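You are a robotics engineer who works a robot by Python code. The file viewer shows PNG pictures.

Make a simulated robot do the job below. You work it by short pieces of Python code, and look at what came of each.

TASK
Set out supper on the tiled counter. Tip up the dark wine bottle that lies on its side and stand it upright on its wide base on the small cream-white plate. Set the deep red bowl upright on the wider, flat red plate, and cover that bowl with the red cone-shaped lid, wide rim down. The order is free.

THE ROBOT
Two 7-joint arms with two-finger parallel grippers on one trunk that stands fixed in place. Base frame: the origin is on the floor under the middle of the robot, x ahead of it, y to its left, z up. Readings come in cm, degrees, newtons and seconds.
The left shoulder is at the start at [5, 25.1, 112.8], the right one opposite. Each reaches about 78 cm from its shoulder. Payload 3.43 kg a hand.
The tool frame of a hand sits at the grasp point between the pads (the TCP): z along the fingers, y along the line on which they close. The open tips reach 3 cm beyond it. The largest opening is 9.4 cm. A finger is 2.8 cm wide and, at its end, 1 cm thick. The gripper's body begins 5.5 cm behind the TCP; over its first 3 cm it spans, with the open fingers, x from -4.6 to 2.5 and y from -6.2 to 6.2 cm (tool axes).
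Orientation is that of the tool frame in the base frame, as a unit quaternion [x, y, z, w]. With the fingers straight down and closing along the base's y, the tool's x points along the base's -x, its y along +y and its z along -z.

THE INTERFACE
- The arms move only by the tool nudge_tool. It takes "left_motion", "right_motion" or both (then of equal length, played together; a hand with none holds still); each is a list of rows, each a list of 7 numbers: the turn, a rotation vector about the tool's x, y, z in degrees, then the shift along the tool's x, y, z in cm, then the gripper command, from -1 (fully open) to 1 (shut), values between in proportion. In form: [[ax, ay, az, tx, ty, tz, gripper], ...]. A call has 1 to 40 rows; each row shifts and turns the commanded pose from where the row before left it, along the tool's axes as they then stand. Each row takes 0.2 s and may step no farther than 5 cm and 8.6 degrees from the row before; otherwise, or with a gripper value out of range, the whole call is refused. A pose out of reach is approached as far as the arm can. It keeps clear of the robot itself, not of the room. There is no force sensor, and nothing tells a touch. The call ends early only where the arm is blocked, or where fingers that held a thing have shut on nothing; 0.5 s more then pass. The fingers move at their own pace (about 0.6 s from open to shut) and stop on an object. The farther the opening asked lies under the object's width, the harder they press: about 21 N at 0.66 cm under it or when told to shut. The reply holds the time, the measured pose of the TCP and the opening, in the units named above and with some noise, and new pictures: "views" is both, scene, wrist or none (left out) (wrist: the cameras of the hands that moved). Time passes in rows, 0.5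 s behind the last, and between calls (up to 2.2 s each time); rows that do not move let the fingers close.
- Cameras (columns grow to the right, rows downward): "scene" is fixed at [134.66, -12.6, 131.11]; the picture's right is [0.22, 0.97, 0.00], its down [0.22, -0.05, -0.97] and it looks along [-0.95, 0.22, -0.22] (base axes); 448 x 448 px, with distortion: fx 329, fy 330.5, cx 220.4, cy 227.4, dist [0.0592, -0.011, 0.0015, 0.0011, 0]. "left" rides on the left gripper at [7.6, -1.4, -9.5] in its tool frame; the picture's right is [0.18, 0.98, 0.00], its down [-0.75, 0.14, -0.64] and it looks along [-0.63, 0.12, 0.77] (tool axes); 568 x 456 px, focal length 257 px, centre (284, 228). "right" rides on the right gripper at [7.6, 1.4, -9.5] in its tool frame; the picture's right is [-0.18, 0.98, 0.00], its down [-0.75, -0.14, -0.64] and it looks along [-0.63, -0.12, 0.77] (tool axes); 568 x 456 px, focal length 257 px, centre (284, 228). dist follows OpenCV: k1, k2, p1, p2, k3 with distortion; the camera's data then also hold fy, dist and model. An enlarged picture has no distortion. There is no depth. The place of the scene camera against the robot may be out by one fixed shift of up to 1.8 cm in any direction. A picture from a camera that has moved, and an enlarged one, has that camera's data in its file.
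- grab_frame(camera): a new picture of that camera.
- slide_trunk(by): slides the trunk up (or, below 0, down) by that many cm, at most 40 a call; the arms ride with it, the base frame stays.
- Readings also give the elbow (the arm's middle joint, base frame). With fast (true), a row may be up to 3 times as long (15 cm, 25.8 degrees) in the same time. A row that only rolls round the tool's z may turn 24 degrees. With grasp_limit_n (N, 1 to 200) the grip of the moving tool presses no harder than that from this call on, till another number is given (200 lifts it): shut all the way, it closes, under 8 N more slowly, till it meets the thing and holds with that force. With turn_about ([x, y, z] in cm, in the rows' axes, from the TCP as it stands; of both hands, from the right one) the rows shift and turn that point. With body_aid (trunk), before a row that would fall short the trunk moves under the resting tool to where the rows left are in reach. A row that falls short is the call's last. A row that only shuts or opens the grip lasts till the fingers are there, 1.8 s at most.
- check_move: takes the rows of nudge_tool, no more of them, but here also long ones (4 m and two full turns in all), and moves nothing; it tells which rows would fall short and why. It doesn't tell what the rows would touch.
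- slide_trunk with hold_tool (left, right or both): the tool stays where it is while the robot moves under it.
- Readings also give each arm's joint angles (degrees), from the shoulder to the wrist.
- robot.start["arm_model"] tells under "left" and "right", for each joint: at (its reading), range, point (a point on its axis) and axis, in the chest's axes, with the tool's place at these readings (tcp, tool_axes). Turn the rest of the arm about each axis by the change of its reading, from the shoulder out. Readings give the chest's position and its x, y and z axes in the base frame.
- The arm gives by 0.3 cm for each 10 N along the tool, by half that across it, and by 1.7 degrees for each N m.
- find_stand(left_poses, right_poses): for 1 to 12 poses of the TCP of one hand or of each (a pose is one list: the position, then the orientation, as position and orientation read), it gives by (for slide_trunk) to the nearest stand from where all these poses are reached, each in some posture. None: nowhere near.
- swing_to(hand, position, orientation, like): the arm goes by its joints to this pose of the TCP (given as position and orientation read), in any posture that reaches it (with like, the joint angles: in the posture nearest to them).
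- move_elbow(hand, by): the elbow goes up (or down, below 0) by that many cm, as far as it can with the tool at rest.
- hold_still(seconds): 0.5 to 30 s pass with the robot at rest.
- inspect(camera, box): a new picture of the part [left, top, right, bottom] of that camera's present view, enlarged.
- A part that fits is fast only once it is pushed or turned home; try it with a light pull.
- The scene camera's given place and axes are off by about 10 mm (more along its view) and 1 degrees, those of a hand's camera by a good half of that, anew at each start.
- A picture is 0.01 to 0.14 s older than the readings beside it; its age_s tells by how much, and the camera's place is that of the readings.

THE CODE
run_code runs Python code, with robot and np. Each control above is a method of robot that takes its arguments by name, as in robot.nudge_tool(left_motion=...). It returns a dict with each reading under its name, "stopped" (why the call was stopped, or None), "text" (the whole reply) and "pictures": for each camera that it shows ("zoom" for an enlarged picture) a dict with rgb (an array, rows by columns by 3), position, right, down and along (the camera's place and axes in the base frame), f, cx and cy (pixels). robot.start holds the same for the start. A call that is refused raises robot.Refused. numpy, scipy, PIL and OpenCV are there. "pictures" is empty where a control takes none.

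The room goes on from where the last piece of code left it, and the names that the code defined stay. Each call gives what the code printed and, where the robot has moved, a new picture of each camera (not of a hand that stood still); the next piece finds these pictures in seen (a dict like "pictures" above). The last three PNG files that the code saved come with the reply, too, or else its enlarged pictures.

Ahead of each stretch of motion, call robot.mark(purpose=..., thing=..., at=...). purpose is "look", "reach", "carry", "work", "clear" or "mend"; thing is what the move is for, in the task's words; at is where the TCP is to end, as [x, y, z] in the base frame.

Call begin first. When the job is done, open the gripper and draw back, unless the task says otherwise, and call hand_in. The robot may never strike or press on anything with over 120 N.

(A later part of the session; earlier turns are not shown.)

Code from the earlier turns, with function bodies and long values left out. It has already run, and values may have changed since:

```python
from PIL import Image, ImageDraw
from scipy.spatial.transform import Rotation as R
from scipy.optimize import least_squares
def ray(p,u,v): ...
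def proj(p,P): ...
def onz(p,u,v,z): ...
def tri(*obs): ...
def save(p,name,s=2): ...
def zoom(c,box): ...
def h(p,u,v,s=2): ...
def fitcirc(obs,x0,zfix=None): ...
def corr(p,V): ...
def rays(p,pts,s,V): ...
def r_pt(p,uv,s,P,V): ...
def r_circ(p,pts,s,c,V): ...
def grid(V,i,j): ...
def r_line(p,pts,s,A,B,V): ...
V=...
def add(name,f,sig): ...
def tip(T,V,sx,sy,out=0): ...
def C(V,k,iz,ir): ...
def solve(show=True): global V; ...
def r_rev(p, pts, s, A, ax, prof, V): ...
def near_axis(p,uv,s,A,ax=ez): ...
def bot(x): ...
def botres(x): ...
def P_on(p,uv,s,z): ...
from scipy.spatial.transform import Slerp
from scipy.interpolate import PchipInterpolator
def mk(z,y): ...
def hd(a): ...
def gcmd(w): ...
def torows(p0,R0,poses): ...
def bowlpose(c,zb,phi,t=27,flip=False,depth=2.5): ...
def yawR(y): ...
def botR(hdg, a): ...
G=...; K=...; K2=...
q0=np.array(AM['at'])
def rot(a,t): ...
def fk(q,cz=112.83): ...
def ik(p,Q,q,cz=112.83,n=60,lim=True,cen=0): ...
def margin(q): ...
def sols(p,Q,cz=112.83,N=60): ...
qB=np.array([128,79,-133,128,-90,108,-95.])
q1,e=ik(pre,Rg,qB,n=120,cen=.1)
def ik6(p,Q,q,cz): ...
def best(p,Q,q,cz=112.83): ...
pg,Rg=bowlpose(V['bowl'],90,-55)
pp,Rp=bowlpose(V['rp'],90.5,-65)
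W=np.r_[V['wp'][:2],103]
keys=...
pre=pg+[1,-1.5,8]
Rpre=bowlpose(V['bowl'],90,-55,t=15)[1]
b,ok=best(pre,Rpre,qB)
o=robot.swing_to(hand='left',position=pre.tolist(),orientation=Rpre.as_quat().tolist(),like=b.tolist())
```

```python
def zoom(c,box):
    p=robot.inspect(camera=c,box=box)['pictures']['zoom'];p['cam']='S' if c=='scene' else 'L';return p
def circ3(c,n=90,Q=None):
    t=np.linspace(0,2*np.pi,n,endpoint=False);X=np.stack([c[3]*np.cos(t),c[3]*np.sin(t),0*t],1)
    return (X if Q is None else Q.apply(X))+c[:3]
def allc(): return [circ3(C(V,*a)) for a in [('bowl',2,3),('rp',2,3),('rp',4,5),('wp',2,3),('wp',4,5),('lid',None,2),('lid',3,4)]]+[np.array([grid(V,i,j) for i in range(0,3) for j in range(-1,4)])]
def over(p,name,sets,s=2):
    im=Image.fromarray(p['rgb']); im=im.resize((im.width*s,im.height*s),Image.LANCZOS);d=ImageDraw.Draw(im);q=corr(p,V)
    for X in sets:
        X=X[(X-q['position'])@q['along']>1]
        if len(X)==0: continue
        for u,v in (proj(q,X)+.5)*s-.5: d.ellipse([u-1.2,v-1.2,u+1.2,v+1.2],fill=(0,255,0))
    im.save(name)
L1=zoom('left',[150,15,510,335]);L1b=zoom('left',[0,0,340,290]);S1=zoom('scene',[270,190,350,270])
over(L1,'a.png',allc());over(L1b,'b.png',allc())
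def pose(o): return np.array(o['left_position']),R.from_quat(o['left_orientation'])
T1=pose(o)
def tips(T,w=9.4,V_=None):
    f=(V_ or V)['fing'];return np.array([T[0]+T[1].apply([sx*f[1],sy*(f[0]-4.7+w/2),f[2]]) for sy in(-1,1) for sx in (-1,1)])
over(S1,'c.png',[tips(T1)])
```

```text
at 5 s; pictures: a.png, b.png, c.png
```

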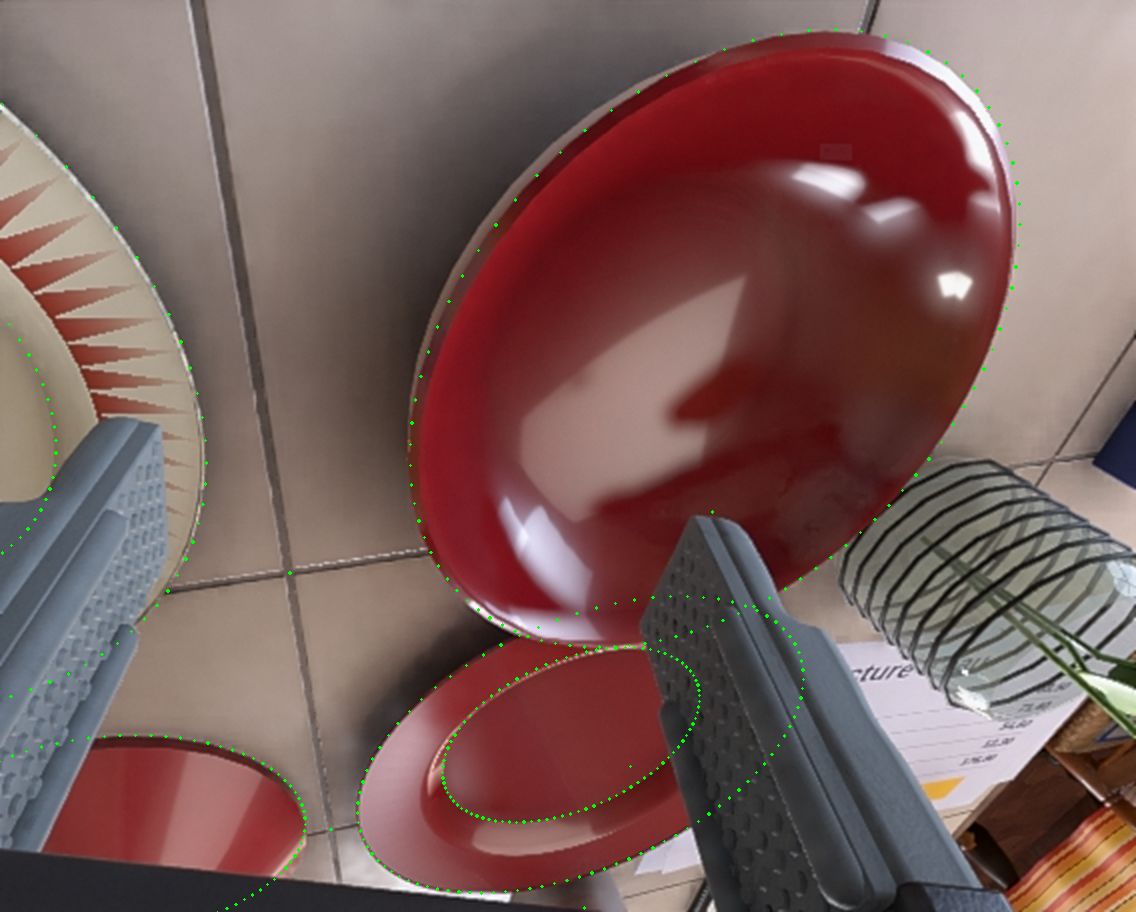

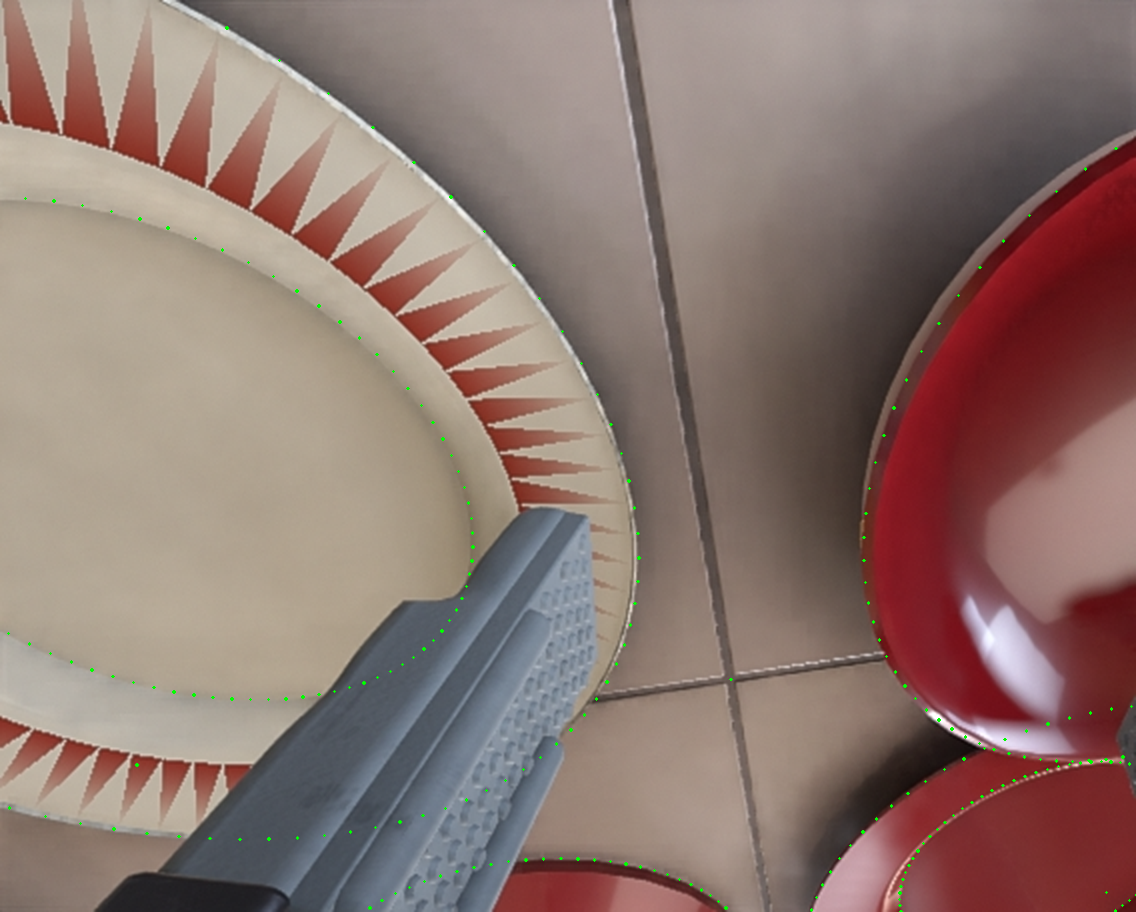

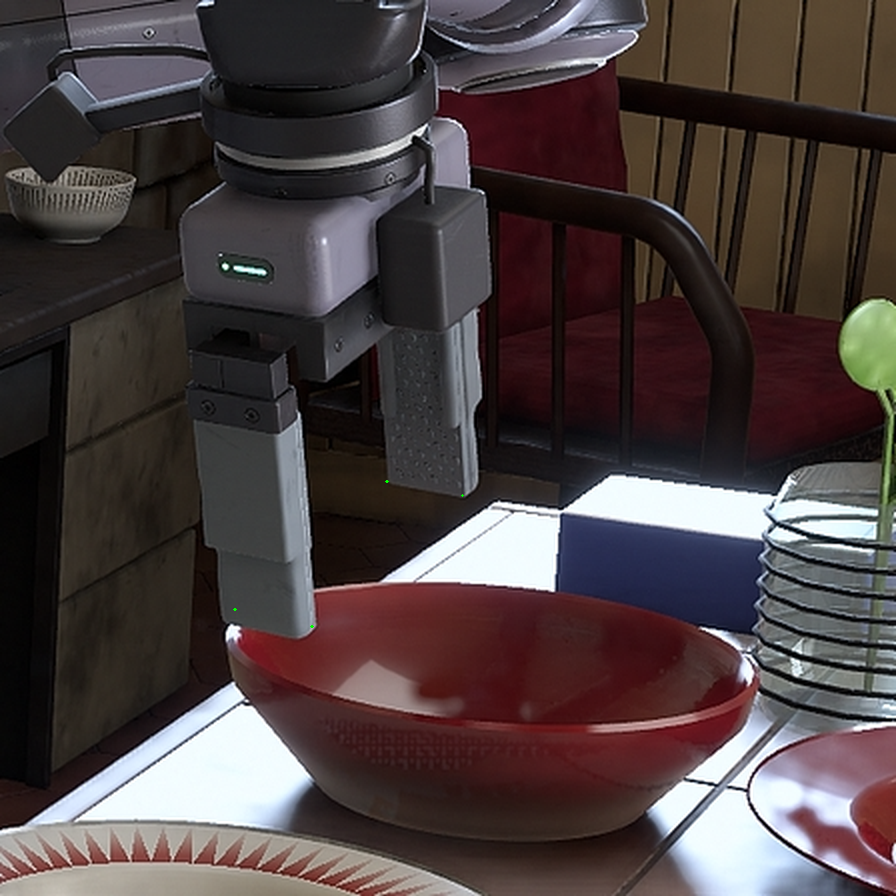

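```python
from scipy.interpolate import CubicHermiteSpline
def path(start,wps):
    # wps: (rows, position, rotation, grip); smooth, starting and ending at rest
    ts=np.cumsum([0]+[w[0] for w in wps]);P=np.array([start[0]]+[w[1] for w in wps],float)
    Rs=R.concatenate([start[1]]+[w[2] for w in wps])
    ang=np.r_[0,np.cumsum([(Rs[i].inv()*Rs[i+1]).magnitude()+1e-6 for i in range(len(wps))])]
    Y=np.c_[P,ang];D=PchipInterpolator(ts,Y).derivative()(ts);D[0]=.3*(Y[1]-Y[0])/ts[1];D[-1]=.2*(Y[-1]-Y[-2])/(ts[-1]-ts[-2])
    f=CubicHermiteSpline(ts,Y,D);sl=Slerp(ang,Rs);out=[]
    for t in range(1,ts[-1]+1):
        y=f(t);out.append((y[:3],sl(np.clip(y[3],0,ang[-1])),wps[np.searchsorted(ts,t)-1][3]))
    return out
def stat(rows):
    a=np.array(rows);return len(a),np.linalg.norm(a[:,:3],axis=1).max().round(1),np.linalg.norm(a[:,3:6],axis=1).max().round(1)
def chk(poses,start=None):
    rows=torows(*(start or cmd),poses);t=robot.check_move(left_motion=rows)['text'];print(stat(rows),t);return t
def go(poses,**kw):
    global cmd,o
    o=robot.nudge_tool(left_motion=torows(*cmd,poses),**kw);cmd=(np.array(poses[-1][0],float),poses[-1][1]);m=pose(o)
    print('stopped',o['stopped'],'pos',m[0],'err',(m[0]-cmd[0]).round(2),'rot err',np.degrees((m[1]*cmd[1].inv()).as_rotvec()).round(2),'grip',o['left_grip_width'],o['left_joint angles'],'elbow',o['left_elbow'],'chest',o['chest position'][2])
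    return o
cmd=(pre,Rpre)
pg,Rg=bowlpose(V['bowl'],89.98,-55);pg=pg+.03*hd(-55)
ps=path(cmd,[(4,pg-Rg.apply([0,0,3.5]),Rg,gcmd(3.6)),(4,pg,Rg,gcmd(3.6))])
t=chk(ps+[(pg+[0,0,4.5],Rg,1),(pp+[0,0,4],Rp,1),(pp,Rp,1)]);print(stat(torows(*cmd,ps)))
```

```text
(11, np.float64(10.0), np.float64(19.1)) every row is in reach
(8, np.float64(4.1), np.float64(1.5))
at 5 s; pictures: scene
```

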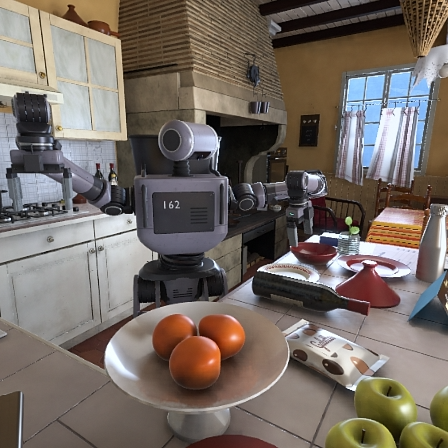

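```python
robot.mark(purpose='reach',thing='deep red bowl',at=pg.round(1).tolist())
go(ps)
if o['stopped'] is None and np.linalg.norm(pose(o)[0]-pg)<.3:
    go([(pg,Rg,1)])
S2=zoom('scene',[275,205,355,285]);L2=zoom('left',[200,0,568,300])
over(S2,'a.png',[circ3(C(V,'bowl',2,3))]);over(L2,'b.png',[circ3(C(V,'bowl',2,3))])
```

```text
stopped None pos [26.42 41.17 95.16] err [-0.16 -0.06  0.05] rot err [-0.06 -0.12 -0.2 ] grip 3.59 [124.6, 80.8, -128.5, 131.1, -92.3, 110.0, -97.1] elbow [11.03, 54.4, 115.45] chest 112.88
stopped None pos [26.43 41.16 95.17] err [-0.15 -0.07  0.06] rot err [-0.06 -0.12 -0.2 ] grip 0.0 [124.6, 80.8, -128.6, 131.1, -92.3, 110.0, -97.2] elbow [11.03, 54.4, 115.45] chest 112.88
at 8 s; pictures: scene, left, a.png, b.png
```

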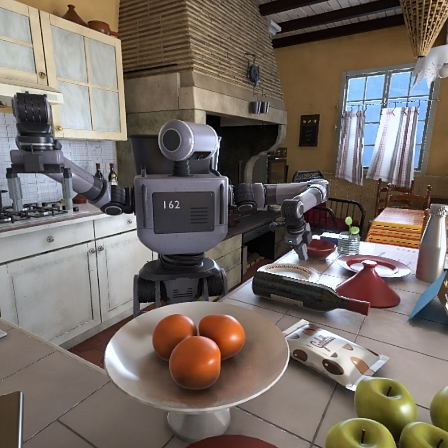

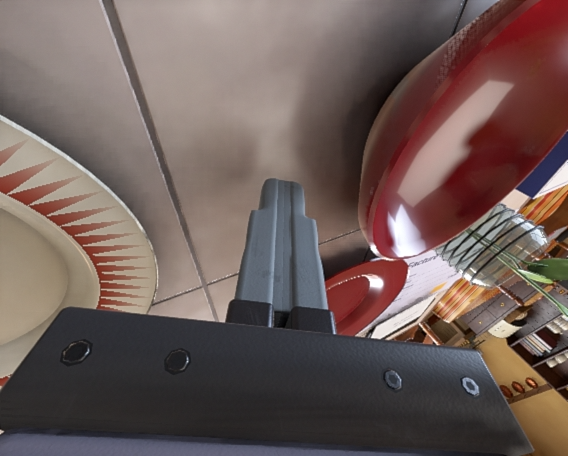

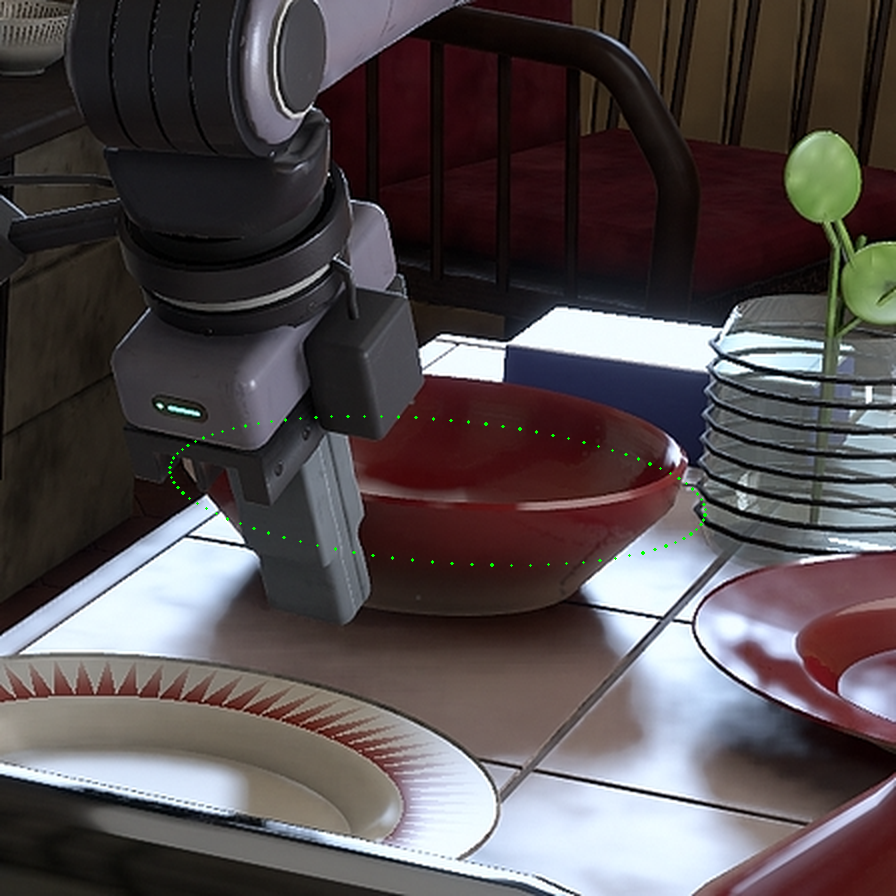

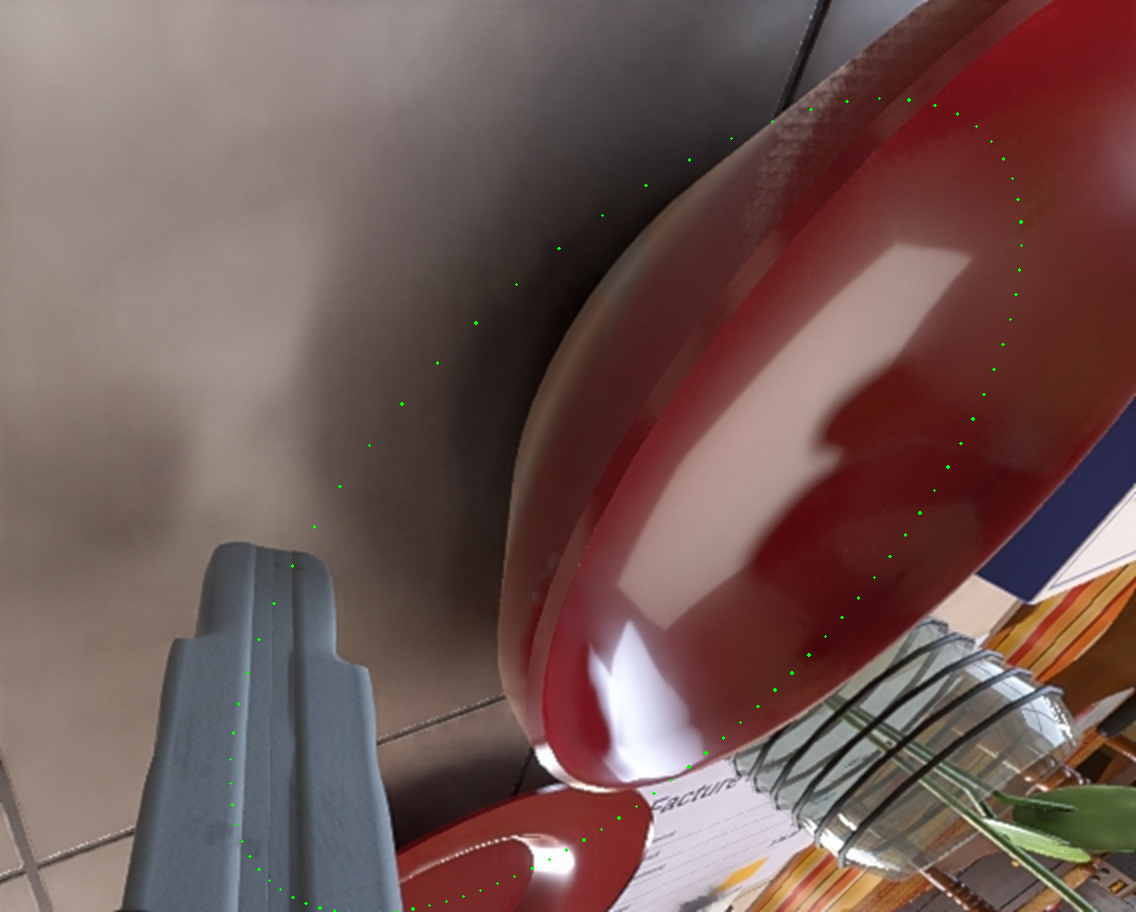

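```python
print(o['text'])
S3=zoom('scene',[275,205,365,295]);L3=robot.grab_frame(camera='left')['pictures']['left'];L3['cam']='L'
r=least_squares(lambda x:np.r_[r_circ(S2,[(430,377),(520,386),(600,405),(660,435),(688,463),(650,495),(580,510),(500,512),(420,506),(365,498),(186,460)],2,np.r_[x[:3],8.79],V),r_circ(L2,[(1008,0),(870,118),(745,260),(640,415),(570,545),(530,680),(540,760),(610,793),(700,760),(850,660),(1000,555),(1130,410)],2,np.r_[x[:3],8.79],V)],[16,52,94.8]);print(r.x,r.fun.round(2))
over(S3,'a.png',[circ3(np.r_[r.x,8.79])]);over(L3,'b.png',[circ3(np.r_[r.x,8.79])]+allc()[1:])
for p,Q,g in ps:
    tp=tips((p,Q),3.6);e=tp-np.r_[V['bowl'][:2],90];print(np.linalg.norm(e[:,:2],axis=1).round(2),e[:,2].round(2),round(g,2))
```

```text
time_s: 7.8
left_position: [26.43, 41.16, 95.17]
left_orientation: [-0.291, 0.928, 0.222, -0.069]
left_grip_width: 0.0
left_joint angles: [124.6, 80.8, -128.6, 131.1, -92.3, 110.0, -97.2]
left_elbow: [11.03, 54.4, 115.45]
right_position: [48.45, -36.23, 120.25]
right_orientation: [0.002, 1.0, 0.0, 0.0]
right_grip_width: 9.39
right_joint angles: [134.5, 40.7, -116.2, 62.4, -63.1, 109.3, -161.3]
right_elbow: [22.14, -43.37, 128.83]
left joints allow a turn about the tool's z of: [70.0, -260.0]
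trunk travel left (down, up): [-34.3, 8.8]
chest position: [0.01, 0.01, 112.88]
chest axes: [[1.0, 0.0, 0.0], [0.0, 1.0, 0.0], [0.0, 0.0, 1.0]]
[15.90117165 51.23637461 94.7849093 ] [-0.06  0.01 -0.02 -0.21  0.02  0.11  0.15  0.1   0.02 -0.03  0.49 -0.03 -0.01 -0.04 -0.12 -0.12 -0.12  0.02  0.18 -0.04 -0.18  0.37  0.34]
[11.59 11.6   7.99  8.  ] [ 8.91  8.91 10.05 10.05] 0.23
[11.31 11.32  7.8   7.81] [7.49 7.49 8.88 8.88] 0.23
[11.03 11.03  7.62  7.62] [5.94 5.94 7.57 7.57] 0.23
[10.85 10.85  7.49  7.49] [4.69 4.69 6.42 6.42] 0.23
[10.58 10.57  7.22  7.22] [3.7  3.7  5.43 5.43] 0.23
[10.06 10.06  6.71  6.71] [2.74 2.74 4.47 4.47] 0.23
[9.55 9.55 6.21 6.21] [1.97 1.97 3.7  3.7 ] 0.23
[9.28 9.28 5.94 5.94] [1.57 1.57 3.31 3.31] 0.23
at 8 s; pictures: a.png, b.png
```

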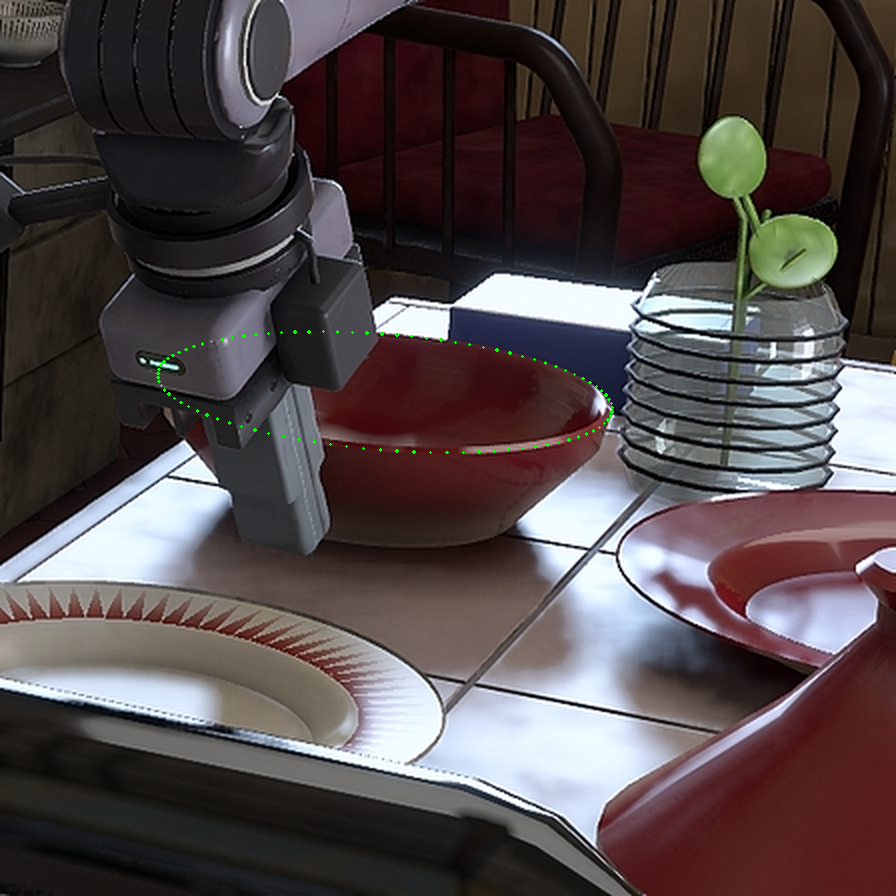

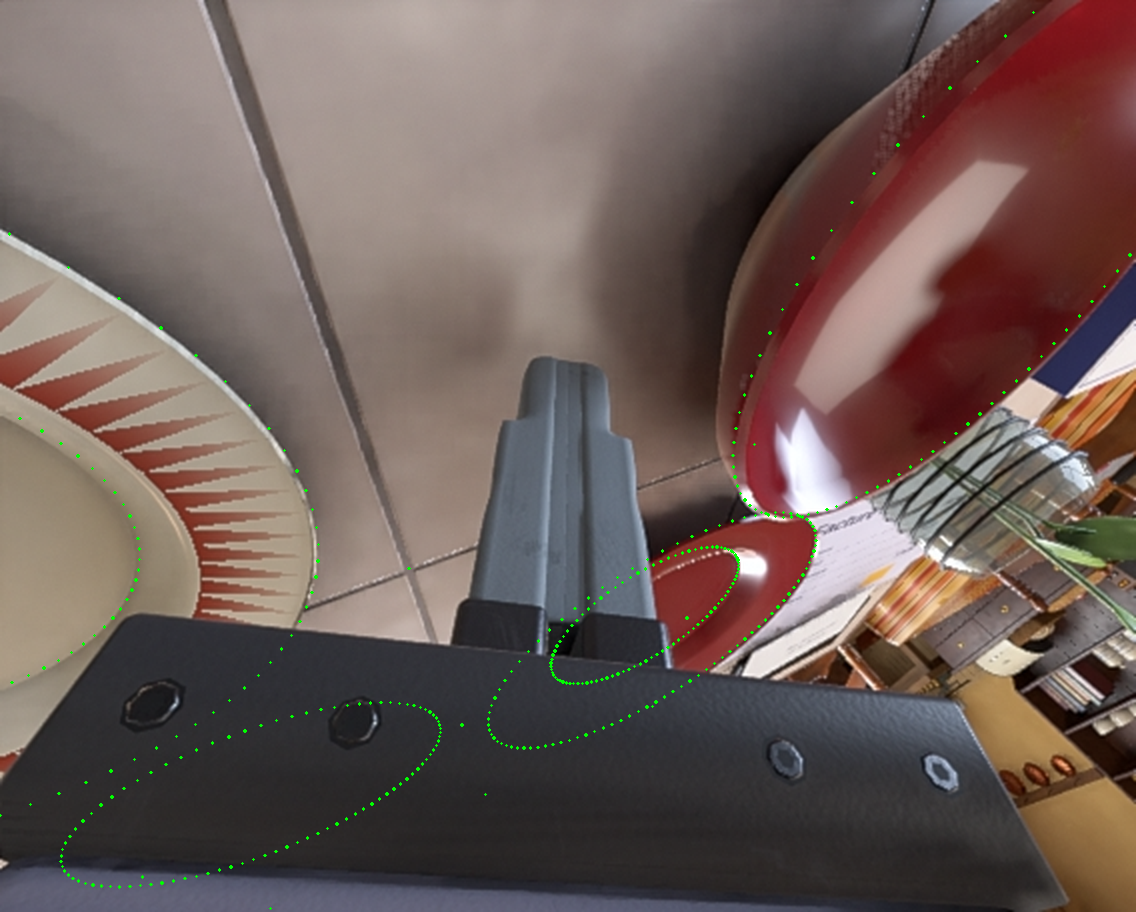

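```python
r=least_squares(lambda x:np.r_[r_circ(S2,[(430,377),(520,386),(600,405),(688,463),(580,510),(500,512),(420,506),(365,498)],2,np.r_[x[:2],94.78,8.77],V),r_circ(L2,[(1008,0),(870,118),(745,260),(640,415),(570,545),(530,680),(540,760),(610,793),(985,572),(1136,395)],2,np.r_[x[:2],94.78,8.77],V)],[16,52],loss='soft_l1',f_scale=.05);print(r.x,r.fun.round(2))
B2=r.x
for cz in (112.88,119):
  for ph in (-30,-40,-50,-60):
    for t in (20,27):
      p,Q=bowlpose(B2,90,ph,t=t);s=''
      for dz in (0,4):
        b,ok=best(p+[0,0,dz],Q,qB,cz);s+=f' {b.round(0)} m{margin(b):.0f}'
      print(cz,ph,t,s)
L4=zoom('left',[350,120,500,270]);save(L4,'a.png');over(L2,'b.png',[circ3(np.r_[B2,94.78,8.77]),circ3(np.r_[B2,94.78,8.37]),circ3(np.r_[B2,90,5.55])])
```

```text
[15.9270333  51.31140426] [-0.05  0.01 -0.03 -0.04  0.15  0.1   0.03 -0.02  0.04  0.05  0.   -0.08 -0.09 -0.09  0.03  0.16  0.4   0.25]
112.88 -30 20  [ 34. 104. -41. 125. -85.  98. -94.] m17 [ 44. 103. -41. 125. -82. 108. -94.] m7
112.88 -30 27  [ 36.  96. -41. 123. -89. 110. -91.] m5 [ 45.  96. -41. 123. -85. 119. -91.] m-4
112.88 -40 20  [ 34. 106. -41. 131. -87.  96. -99.] m13 [  44.  105.  -41.  130.  -83.  106. -100.] m9
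112.88 -40 27  [ 36.  97. -41. 130. -91. 109. -95.] m6 [ 45.  97. -41. 129. -86. 117. -96.] m-2
112.88 -50 20  [  33.  109.  -41.  137.  -89.   93. -105.] m7 [  44.  107.  -41.  136.  -84.  104. -107.] m8
112.88 -50 27  [  35.  100.  -41.  136.  -93.  107. -100.] m8 [  46.   99.  -41.  136.  -87.  115. -102.] m-0
112.88 -60 20  [  31.  113.  -41.  142.  -91.   88. -111.] m2 [  44.  112.  -41.  142.  -84.  100. -114.] m2
112.88 -60 27  [  34.  104.  -41.  143.  -96.  103. -106.] m1 [  46.  103.  -41.  142.  -89.  112. -108.] m2
119 -30 20  [ 21. 102. -41. 124. -92.  88. -92.] m20 [ 29. 104. -41. 125. -87.  94. -93.] m19
119 -30 27  [ 24.  93. -41. 122. -96. 101. -90.] m14 [ 32.  96. -41. 123. -91. 107. -90.] m8
119 -40 20  [ 20. 103. -41. 130. -96.  86. -96.] m14 [ 28. 106. -41. 131. -90.  92. -98.] m13
119 -40 27  [ 23.  95. -41. 128. -99. 100. -93.] m15 [ 31.  97. -41. 129. -94. 106. -95.] m9
119 -50 20  [  18.  106.  -41.  135.  -99.   83. -100.] m9 [  27.  108.  -41.  137.  -92.   89. -103.] m7
119 -50 27  [  21.   96.  -41.  134. -103.   98.  -97.] m10 [ 30.  99. -41. 136. -97. 103. -99.] m8
119 -60 20  [ 131.  110. -140.  141. -115.  111. -116.] m3 [  25.  113.  -41.  142.  -95.   84. -109.] m2
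119 -60 27  [ 128.  101. -143.  140. -114.  111. -107.] m4 [  28.  103.  -41.  142. -100.  100. -104.] m2
at 8 s; pictures: a.png, b.png
```

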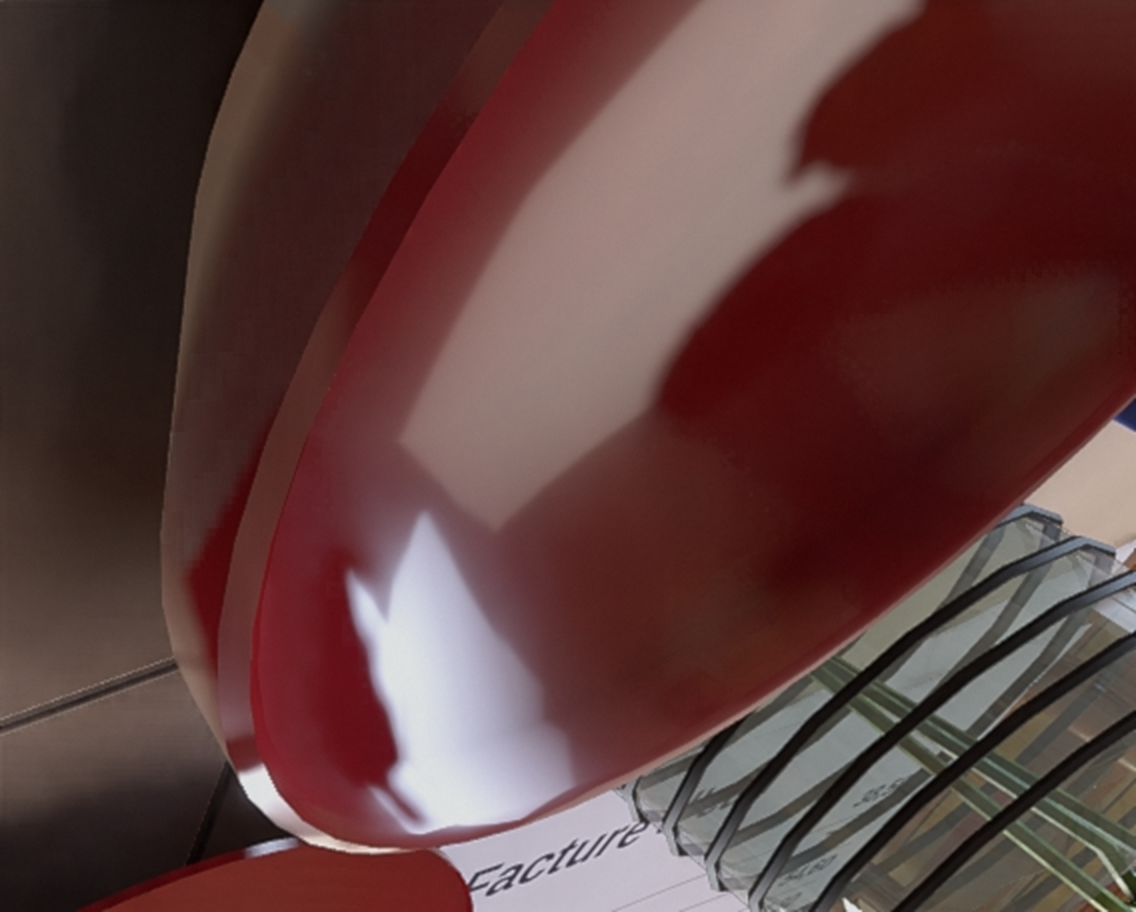

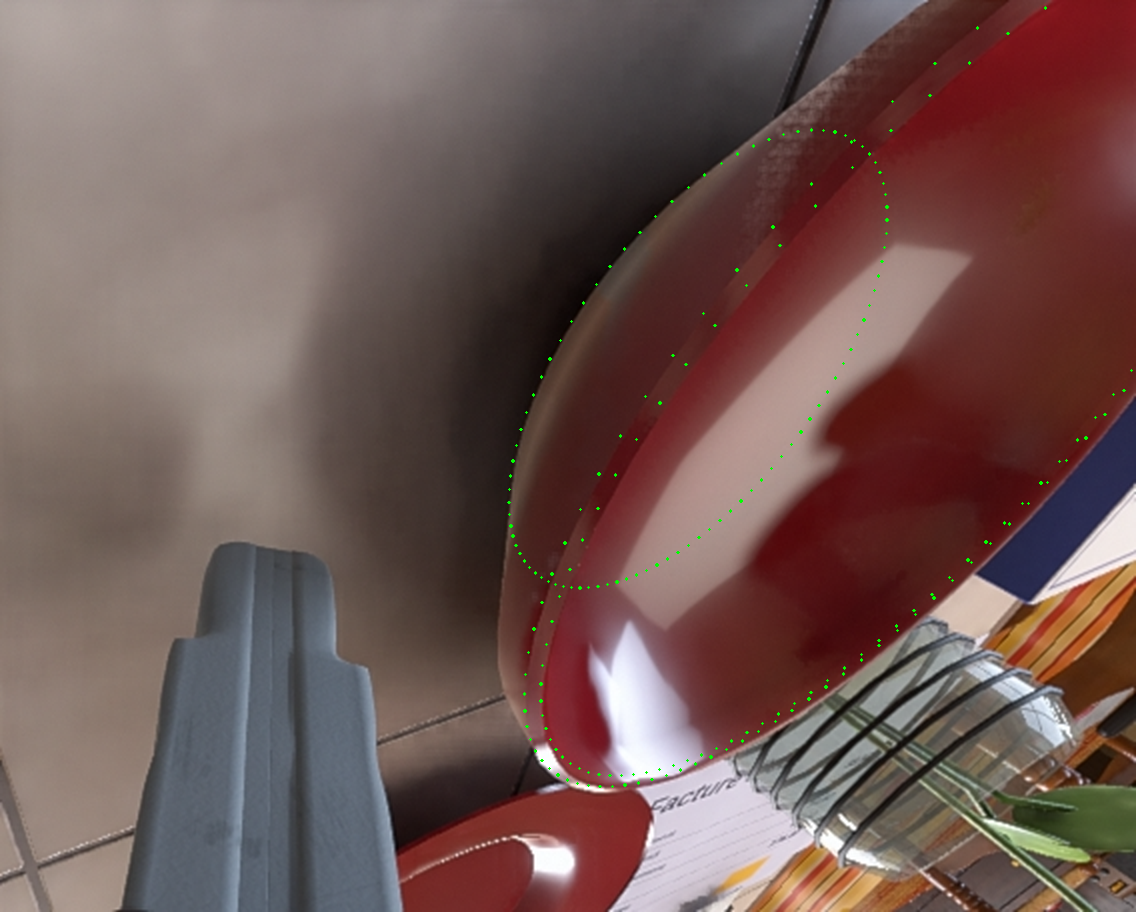

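```python
robot.mark(purpose='mend',thing='deep red bowl',at=(cmd[0]+[0,0,7]).round(1).tolist())
o=robot.slide_trunk(by=7);print(o['text']);cmd=(cmd[0]+[0,0,7],cmd[1])
L5=zoom('left',[180,0,568,320]);S5=zoom('scene',[280,218,346,284])
cs=[circ3(np.r_[B2,94.78,8.77]),circ3(np.r_[B2,90,5.55])]+allc()[1:]
over(L5,'a.png',cs);over(S5,'b.png',cs,3)
```

```text
time_s: 9.2
left_position: [26.43, 41.19, 102.1]
left_orientation: [-0.291, 0.928, 0.222, -0.069]
left_grip_width: 0.0
left_joint angles: [126.0, 80.7, -129.9, 131.1, -92.1, 109.9, -97.1]
left_elbow: [11.1, 53.99, 122.55]
right_position: [48.62, -36.29, 127.14]
right_orientation: [0.002, 1.0, 0.0, 0.0]
right_grip_width: 9.39
right_joint angles: [134.7, 40.7, -116.6, 62.4, -62.9, 109.1, -161.4]
right_elbow: [22.43, -43.29, 135.69]
trunk travel left (down, up): [-41.3, 1.8]
chest position: [0.01, -0.03, 119.74]
chest axes: [[1.0, 0.0, -0.0001], [0.0, 1.0, 0.0], [0.0001, 0.0, 1.0]]
at 9 s; pictures: scene, right, left, a.png, b.png
```

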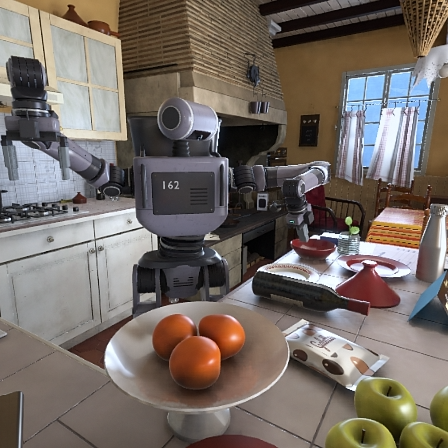

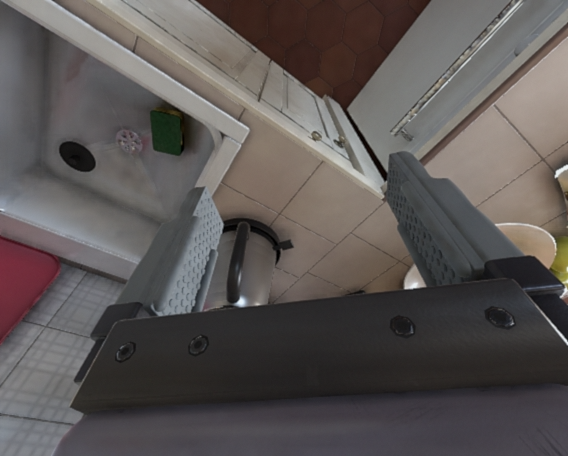

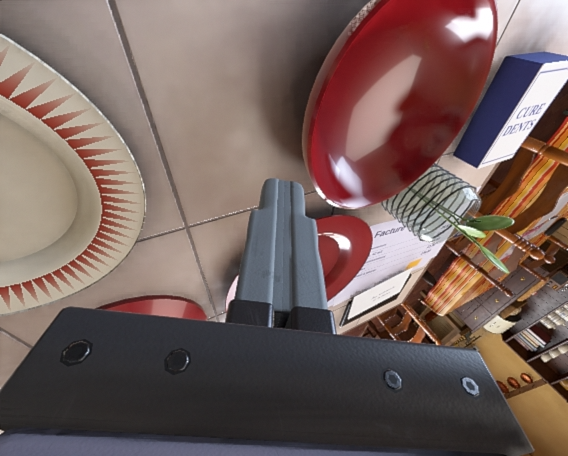

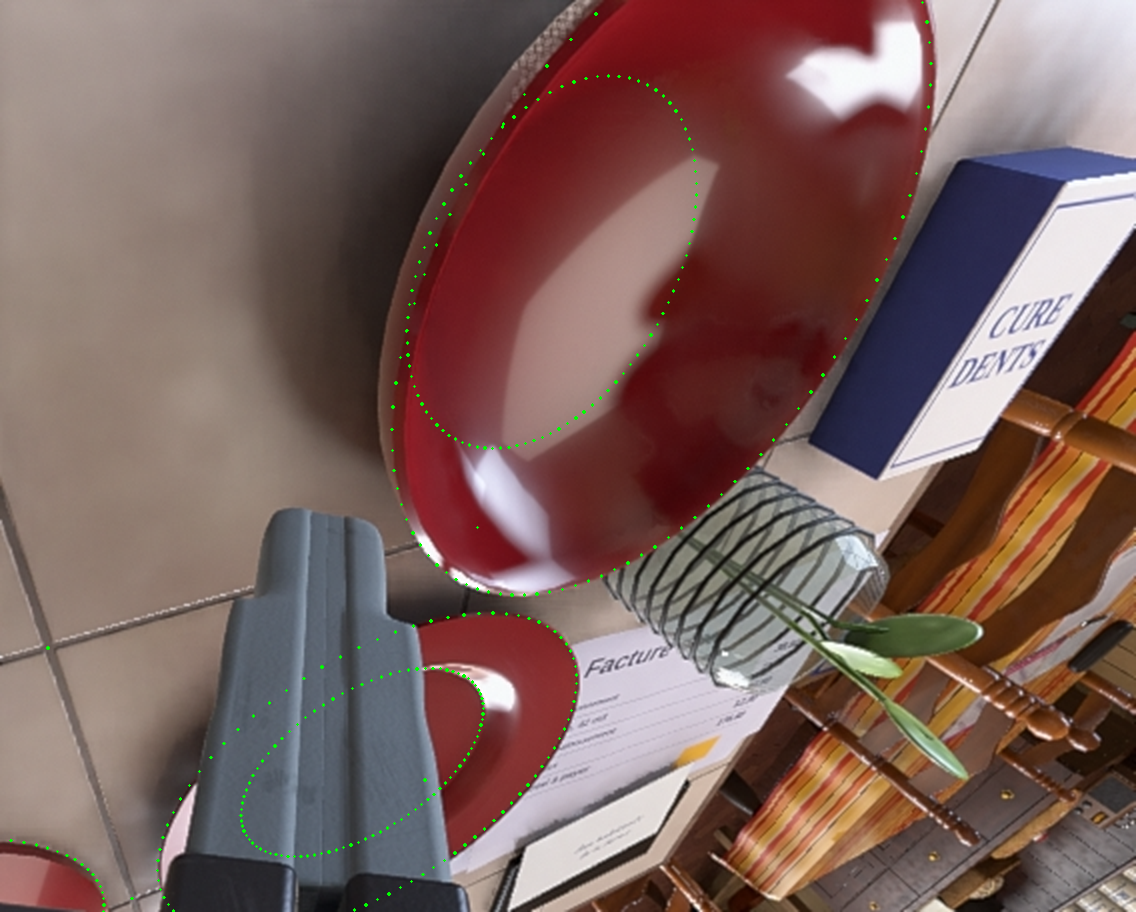

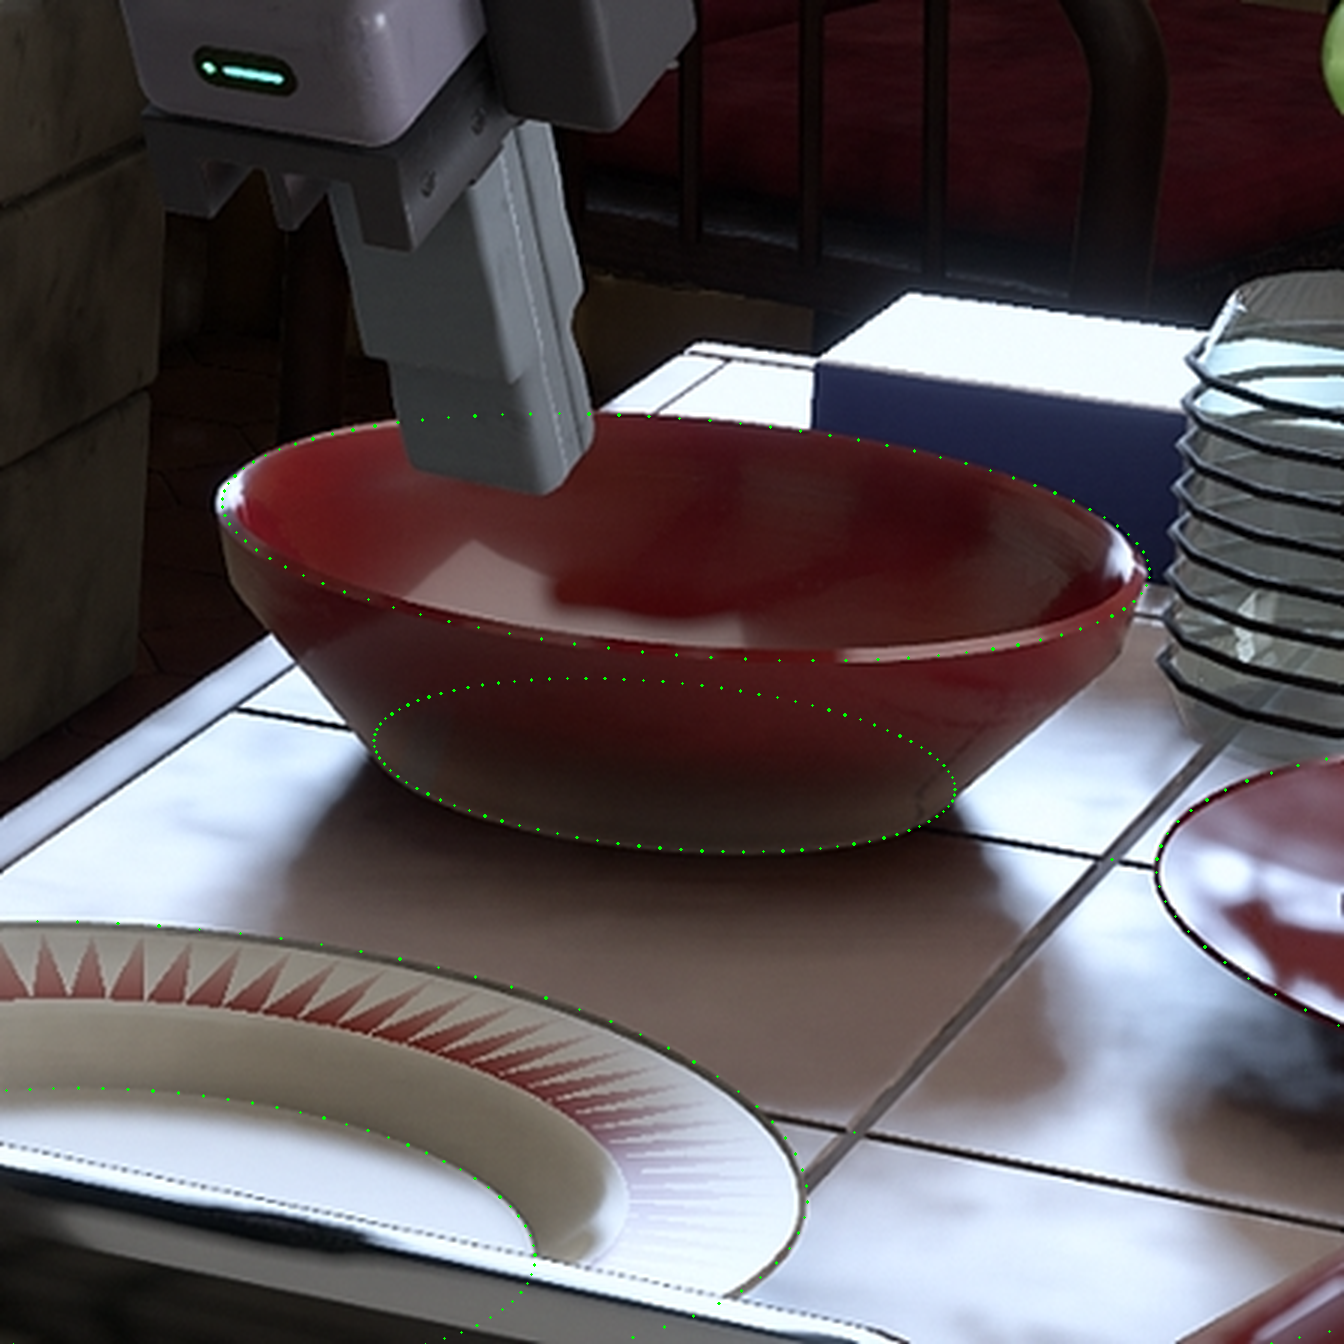

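```python
B2=np.array([15.9,51.25]);PH=-42
pg,Rg=bowlpose(B2,89.98,PH);pg=pg+.03*hd(PH)
zt=Rg.apply([0,0,1])
cmd=(pose(o)[0],pose(o)[1])
ps=path(cmd,[(5,pg-4.5*zt+[0,0,.6],Rg,gcmd(4)),(5,pg-.8*zt,Rg,gcmd(4))])
t=chk(ps+[(pg,Rg,1),(pg+[0,0,4.5],Rg,1),(pp+[0,0,4],Rp,1),(pp,Rp,1)])
if 'every' in t:
    robot.mark(purpose='mend',thing='deep red bowl',at=pg.round(1).tolist())
    go(ps)
def lookbowl():
    global L6,S6
    L6=zoom('left',[180,0,568,320]);S6=zoom('scene',[280,212,352,284])
    cs=[circ3(np.r_[B2,94.78,8.77]),circ3(np.r_[B2,90,5.55])]
    over(L6,'a.png',cs);over(S6,'b.png',cs,2)
lookbowl()
```

```text
(14, np.float64(23.0), np.float64(19.7)) every row is in reach
stopped None pos [22.82 45.04 95.87] err [ 0.08 -0.05  0.05] rot err [-0.05  0.06  0.2 ] grip 4.0 [118.7, 93.0, -133.6, 128.8, -102.6, 106.3, -94.6] elbow [5.38, 54.9, 118.39] chest 119.74
at 12 s; pictures: scene, left, a.png, b.png
```

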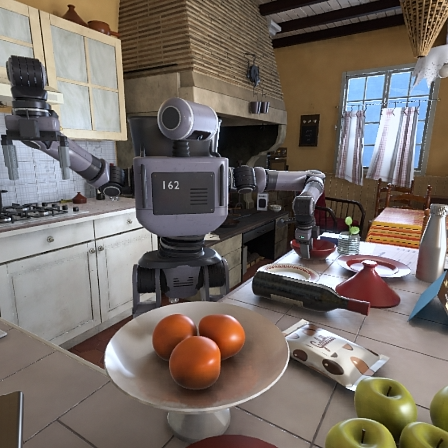

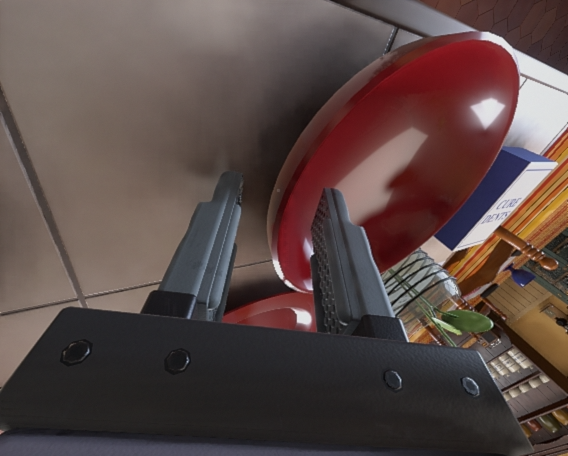

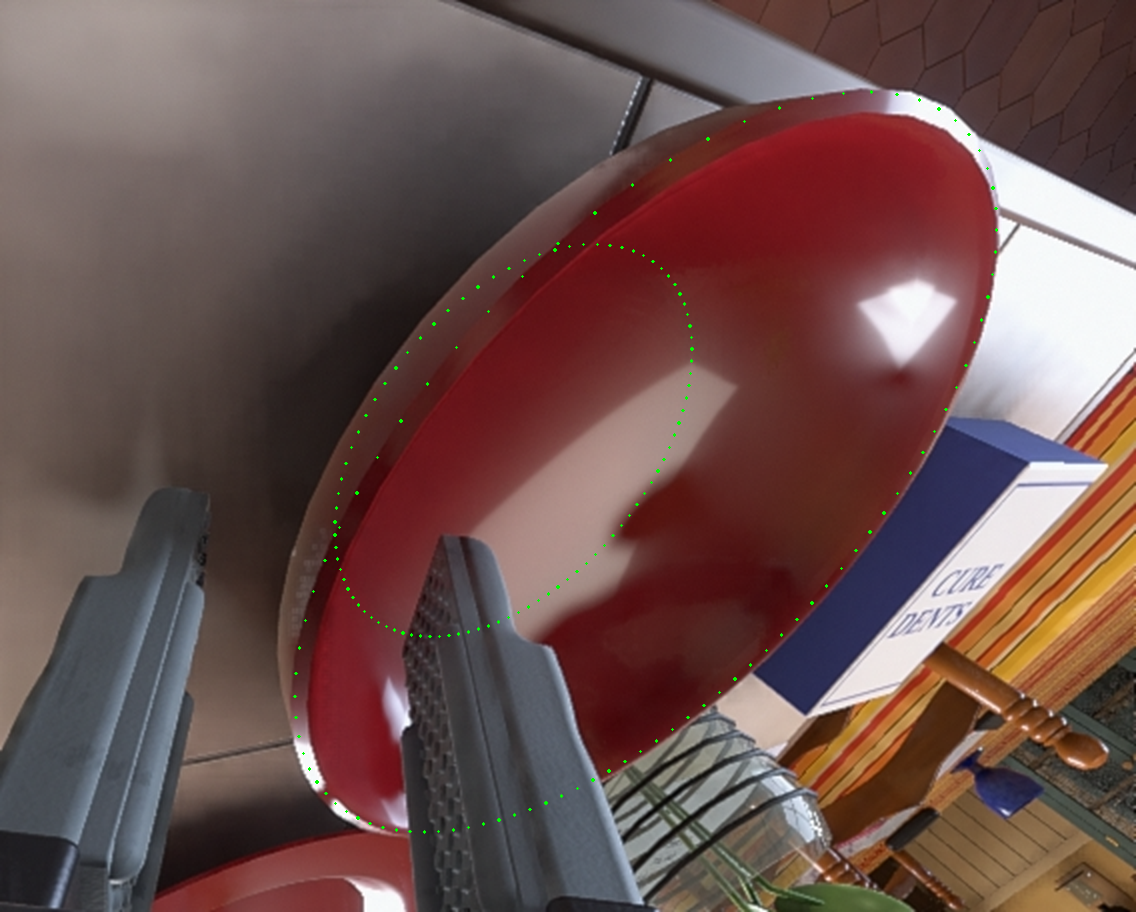

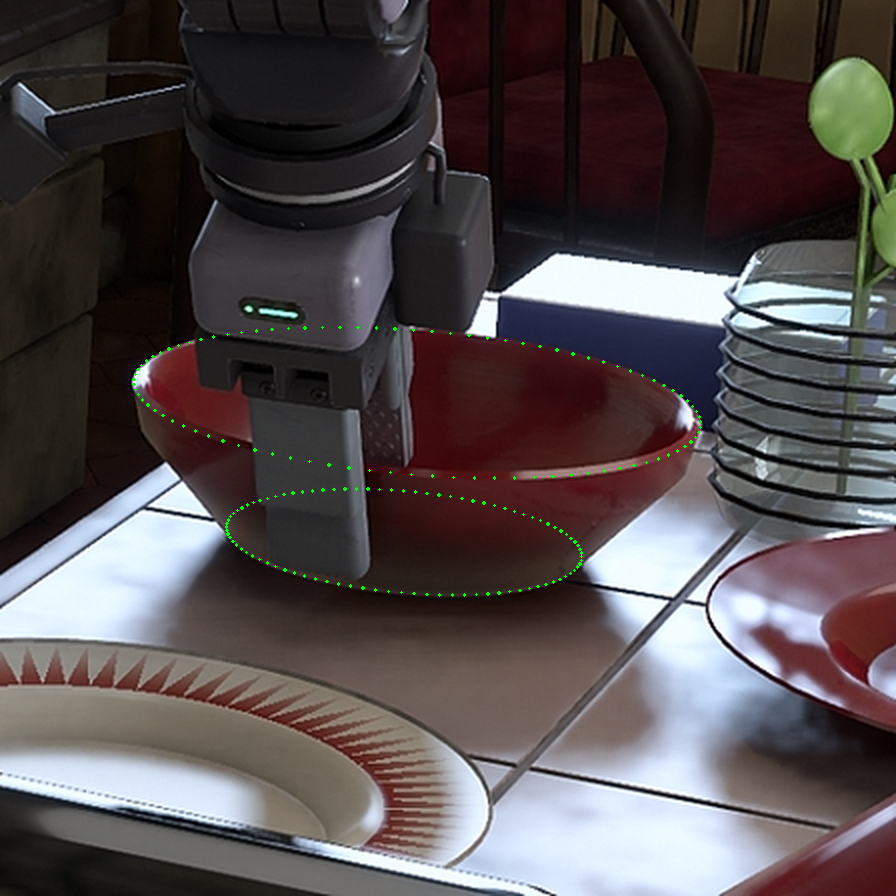

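```python
go([(pg-.4*zt,Rg,gcmd(2.4)),(pg,Rg,gcmd(2.4)),(pg,Rg,gcmd(2.4))],grasp_limit_n=5)
lookbowl()
```

```text
stopped None pos [22.25 45.47 95.1 ] err [-0.22  0.13 -0.01] rot err [0.04 0.2  0.36] grip 2.79 [117.7, 93.6, -134.1, 128.5, -103.9, 105.3, -95.1] elbow [5.16, 54.94, 118.3] chest 119.74
at 13 s; pictures: scene, left, a.png, b.png
```

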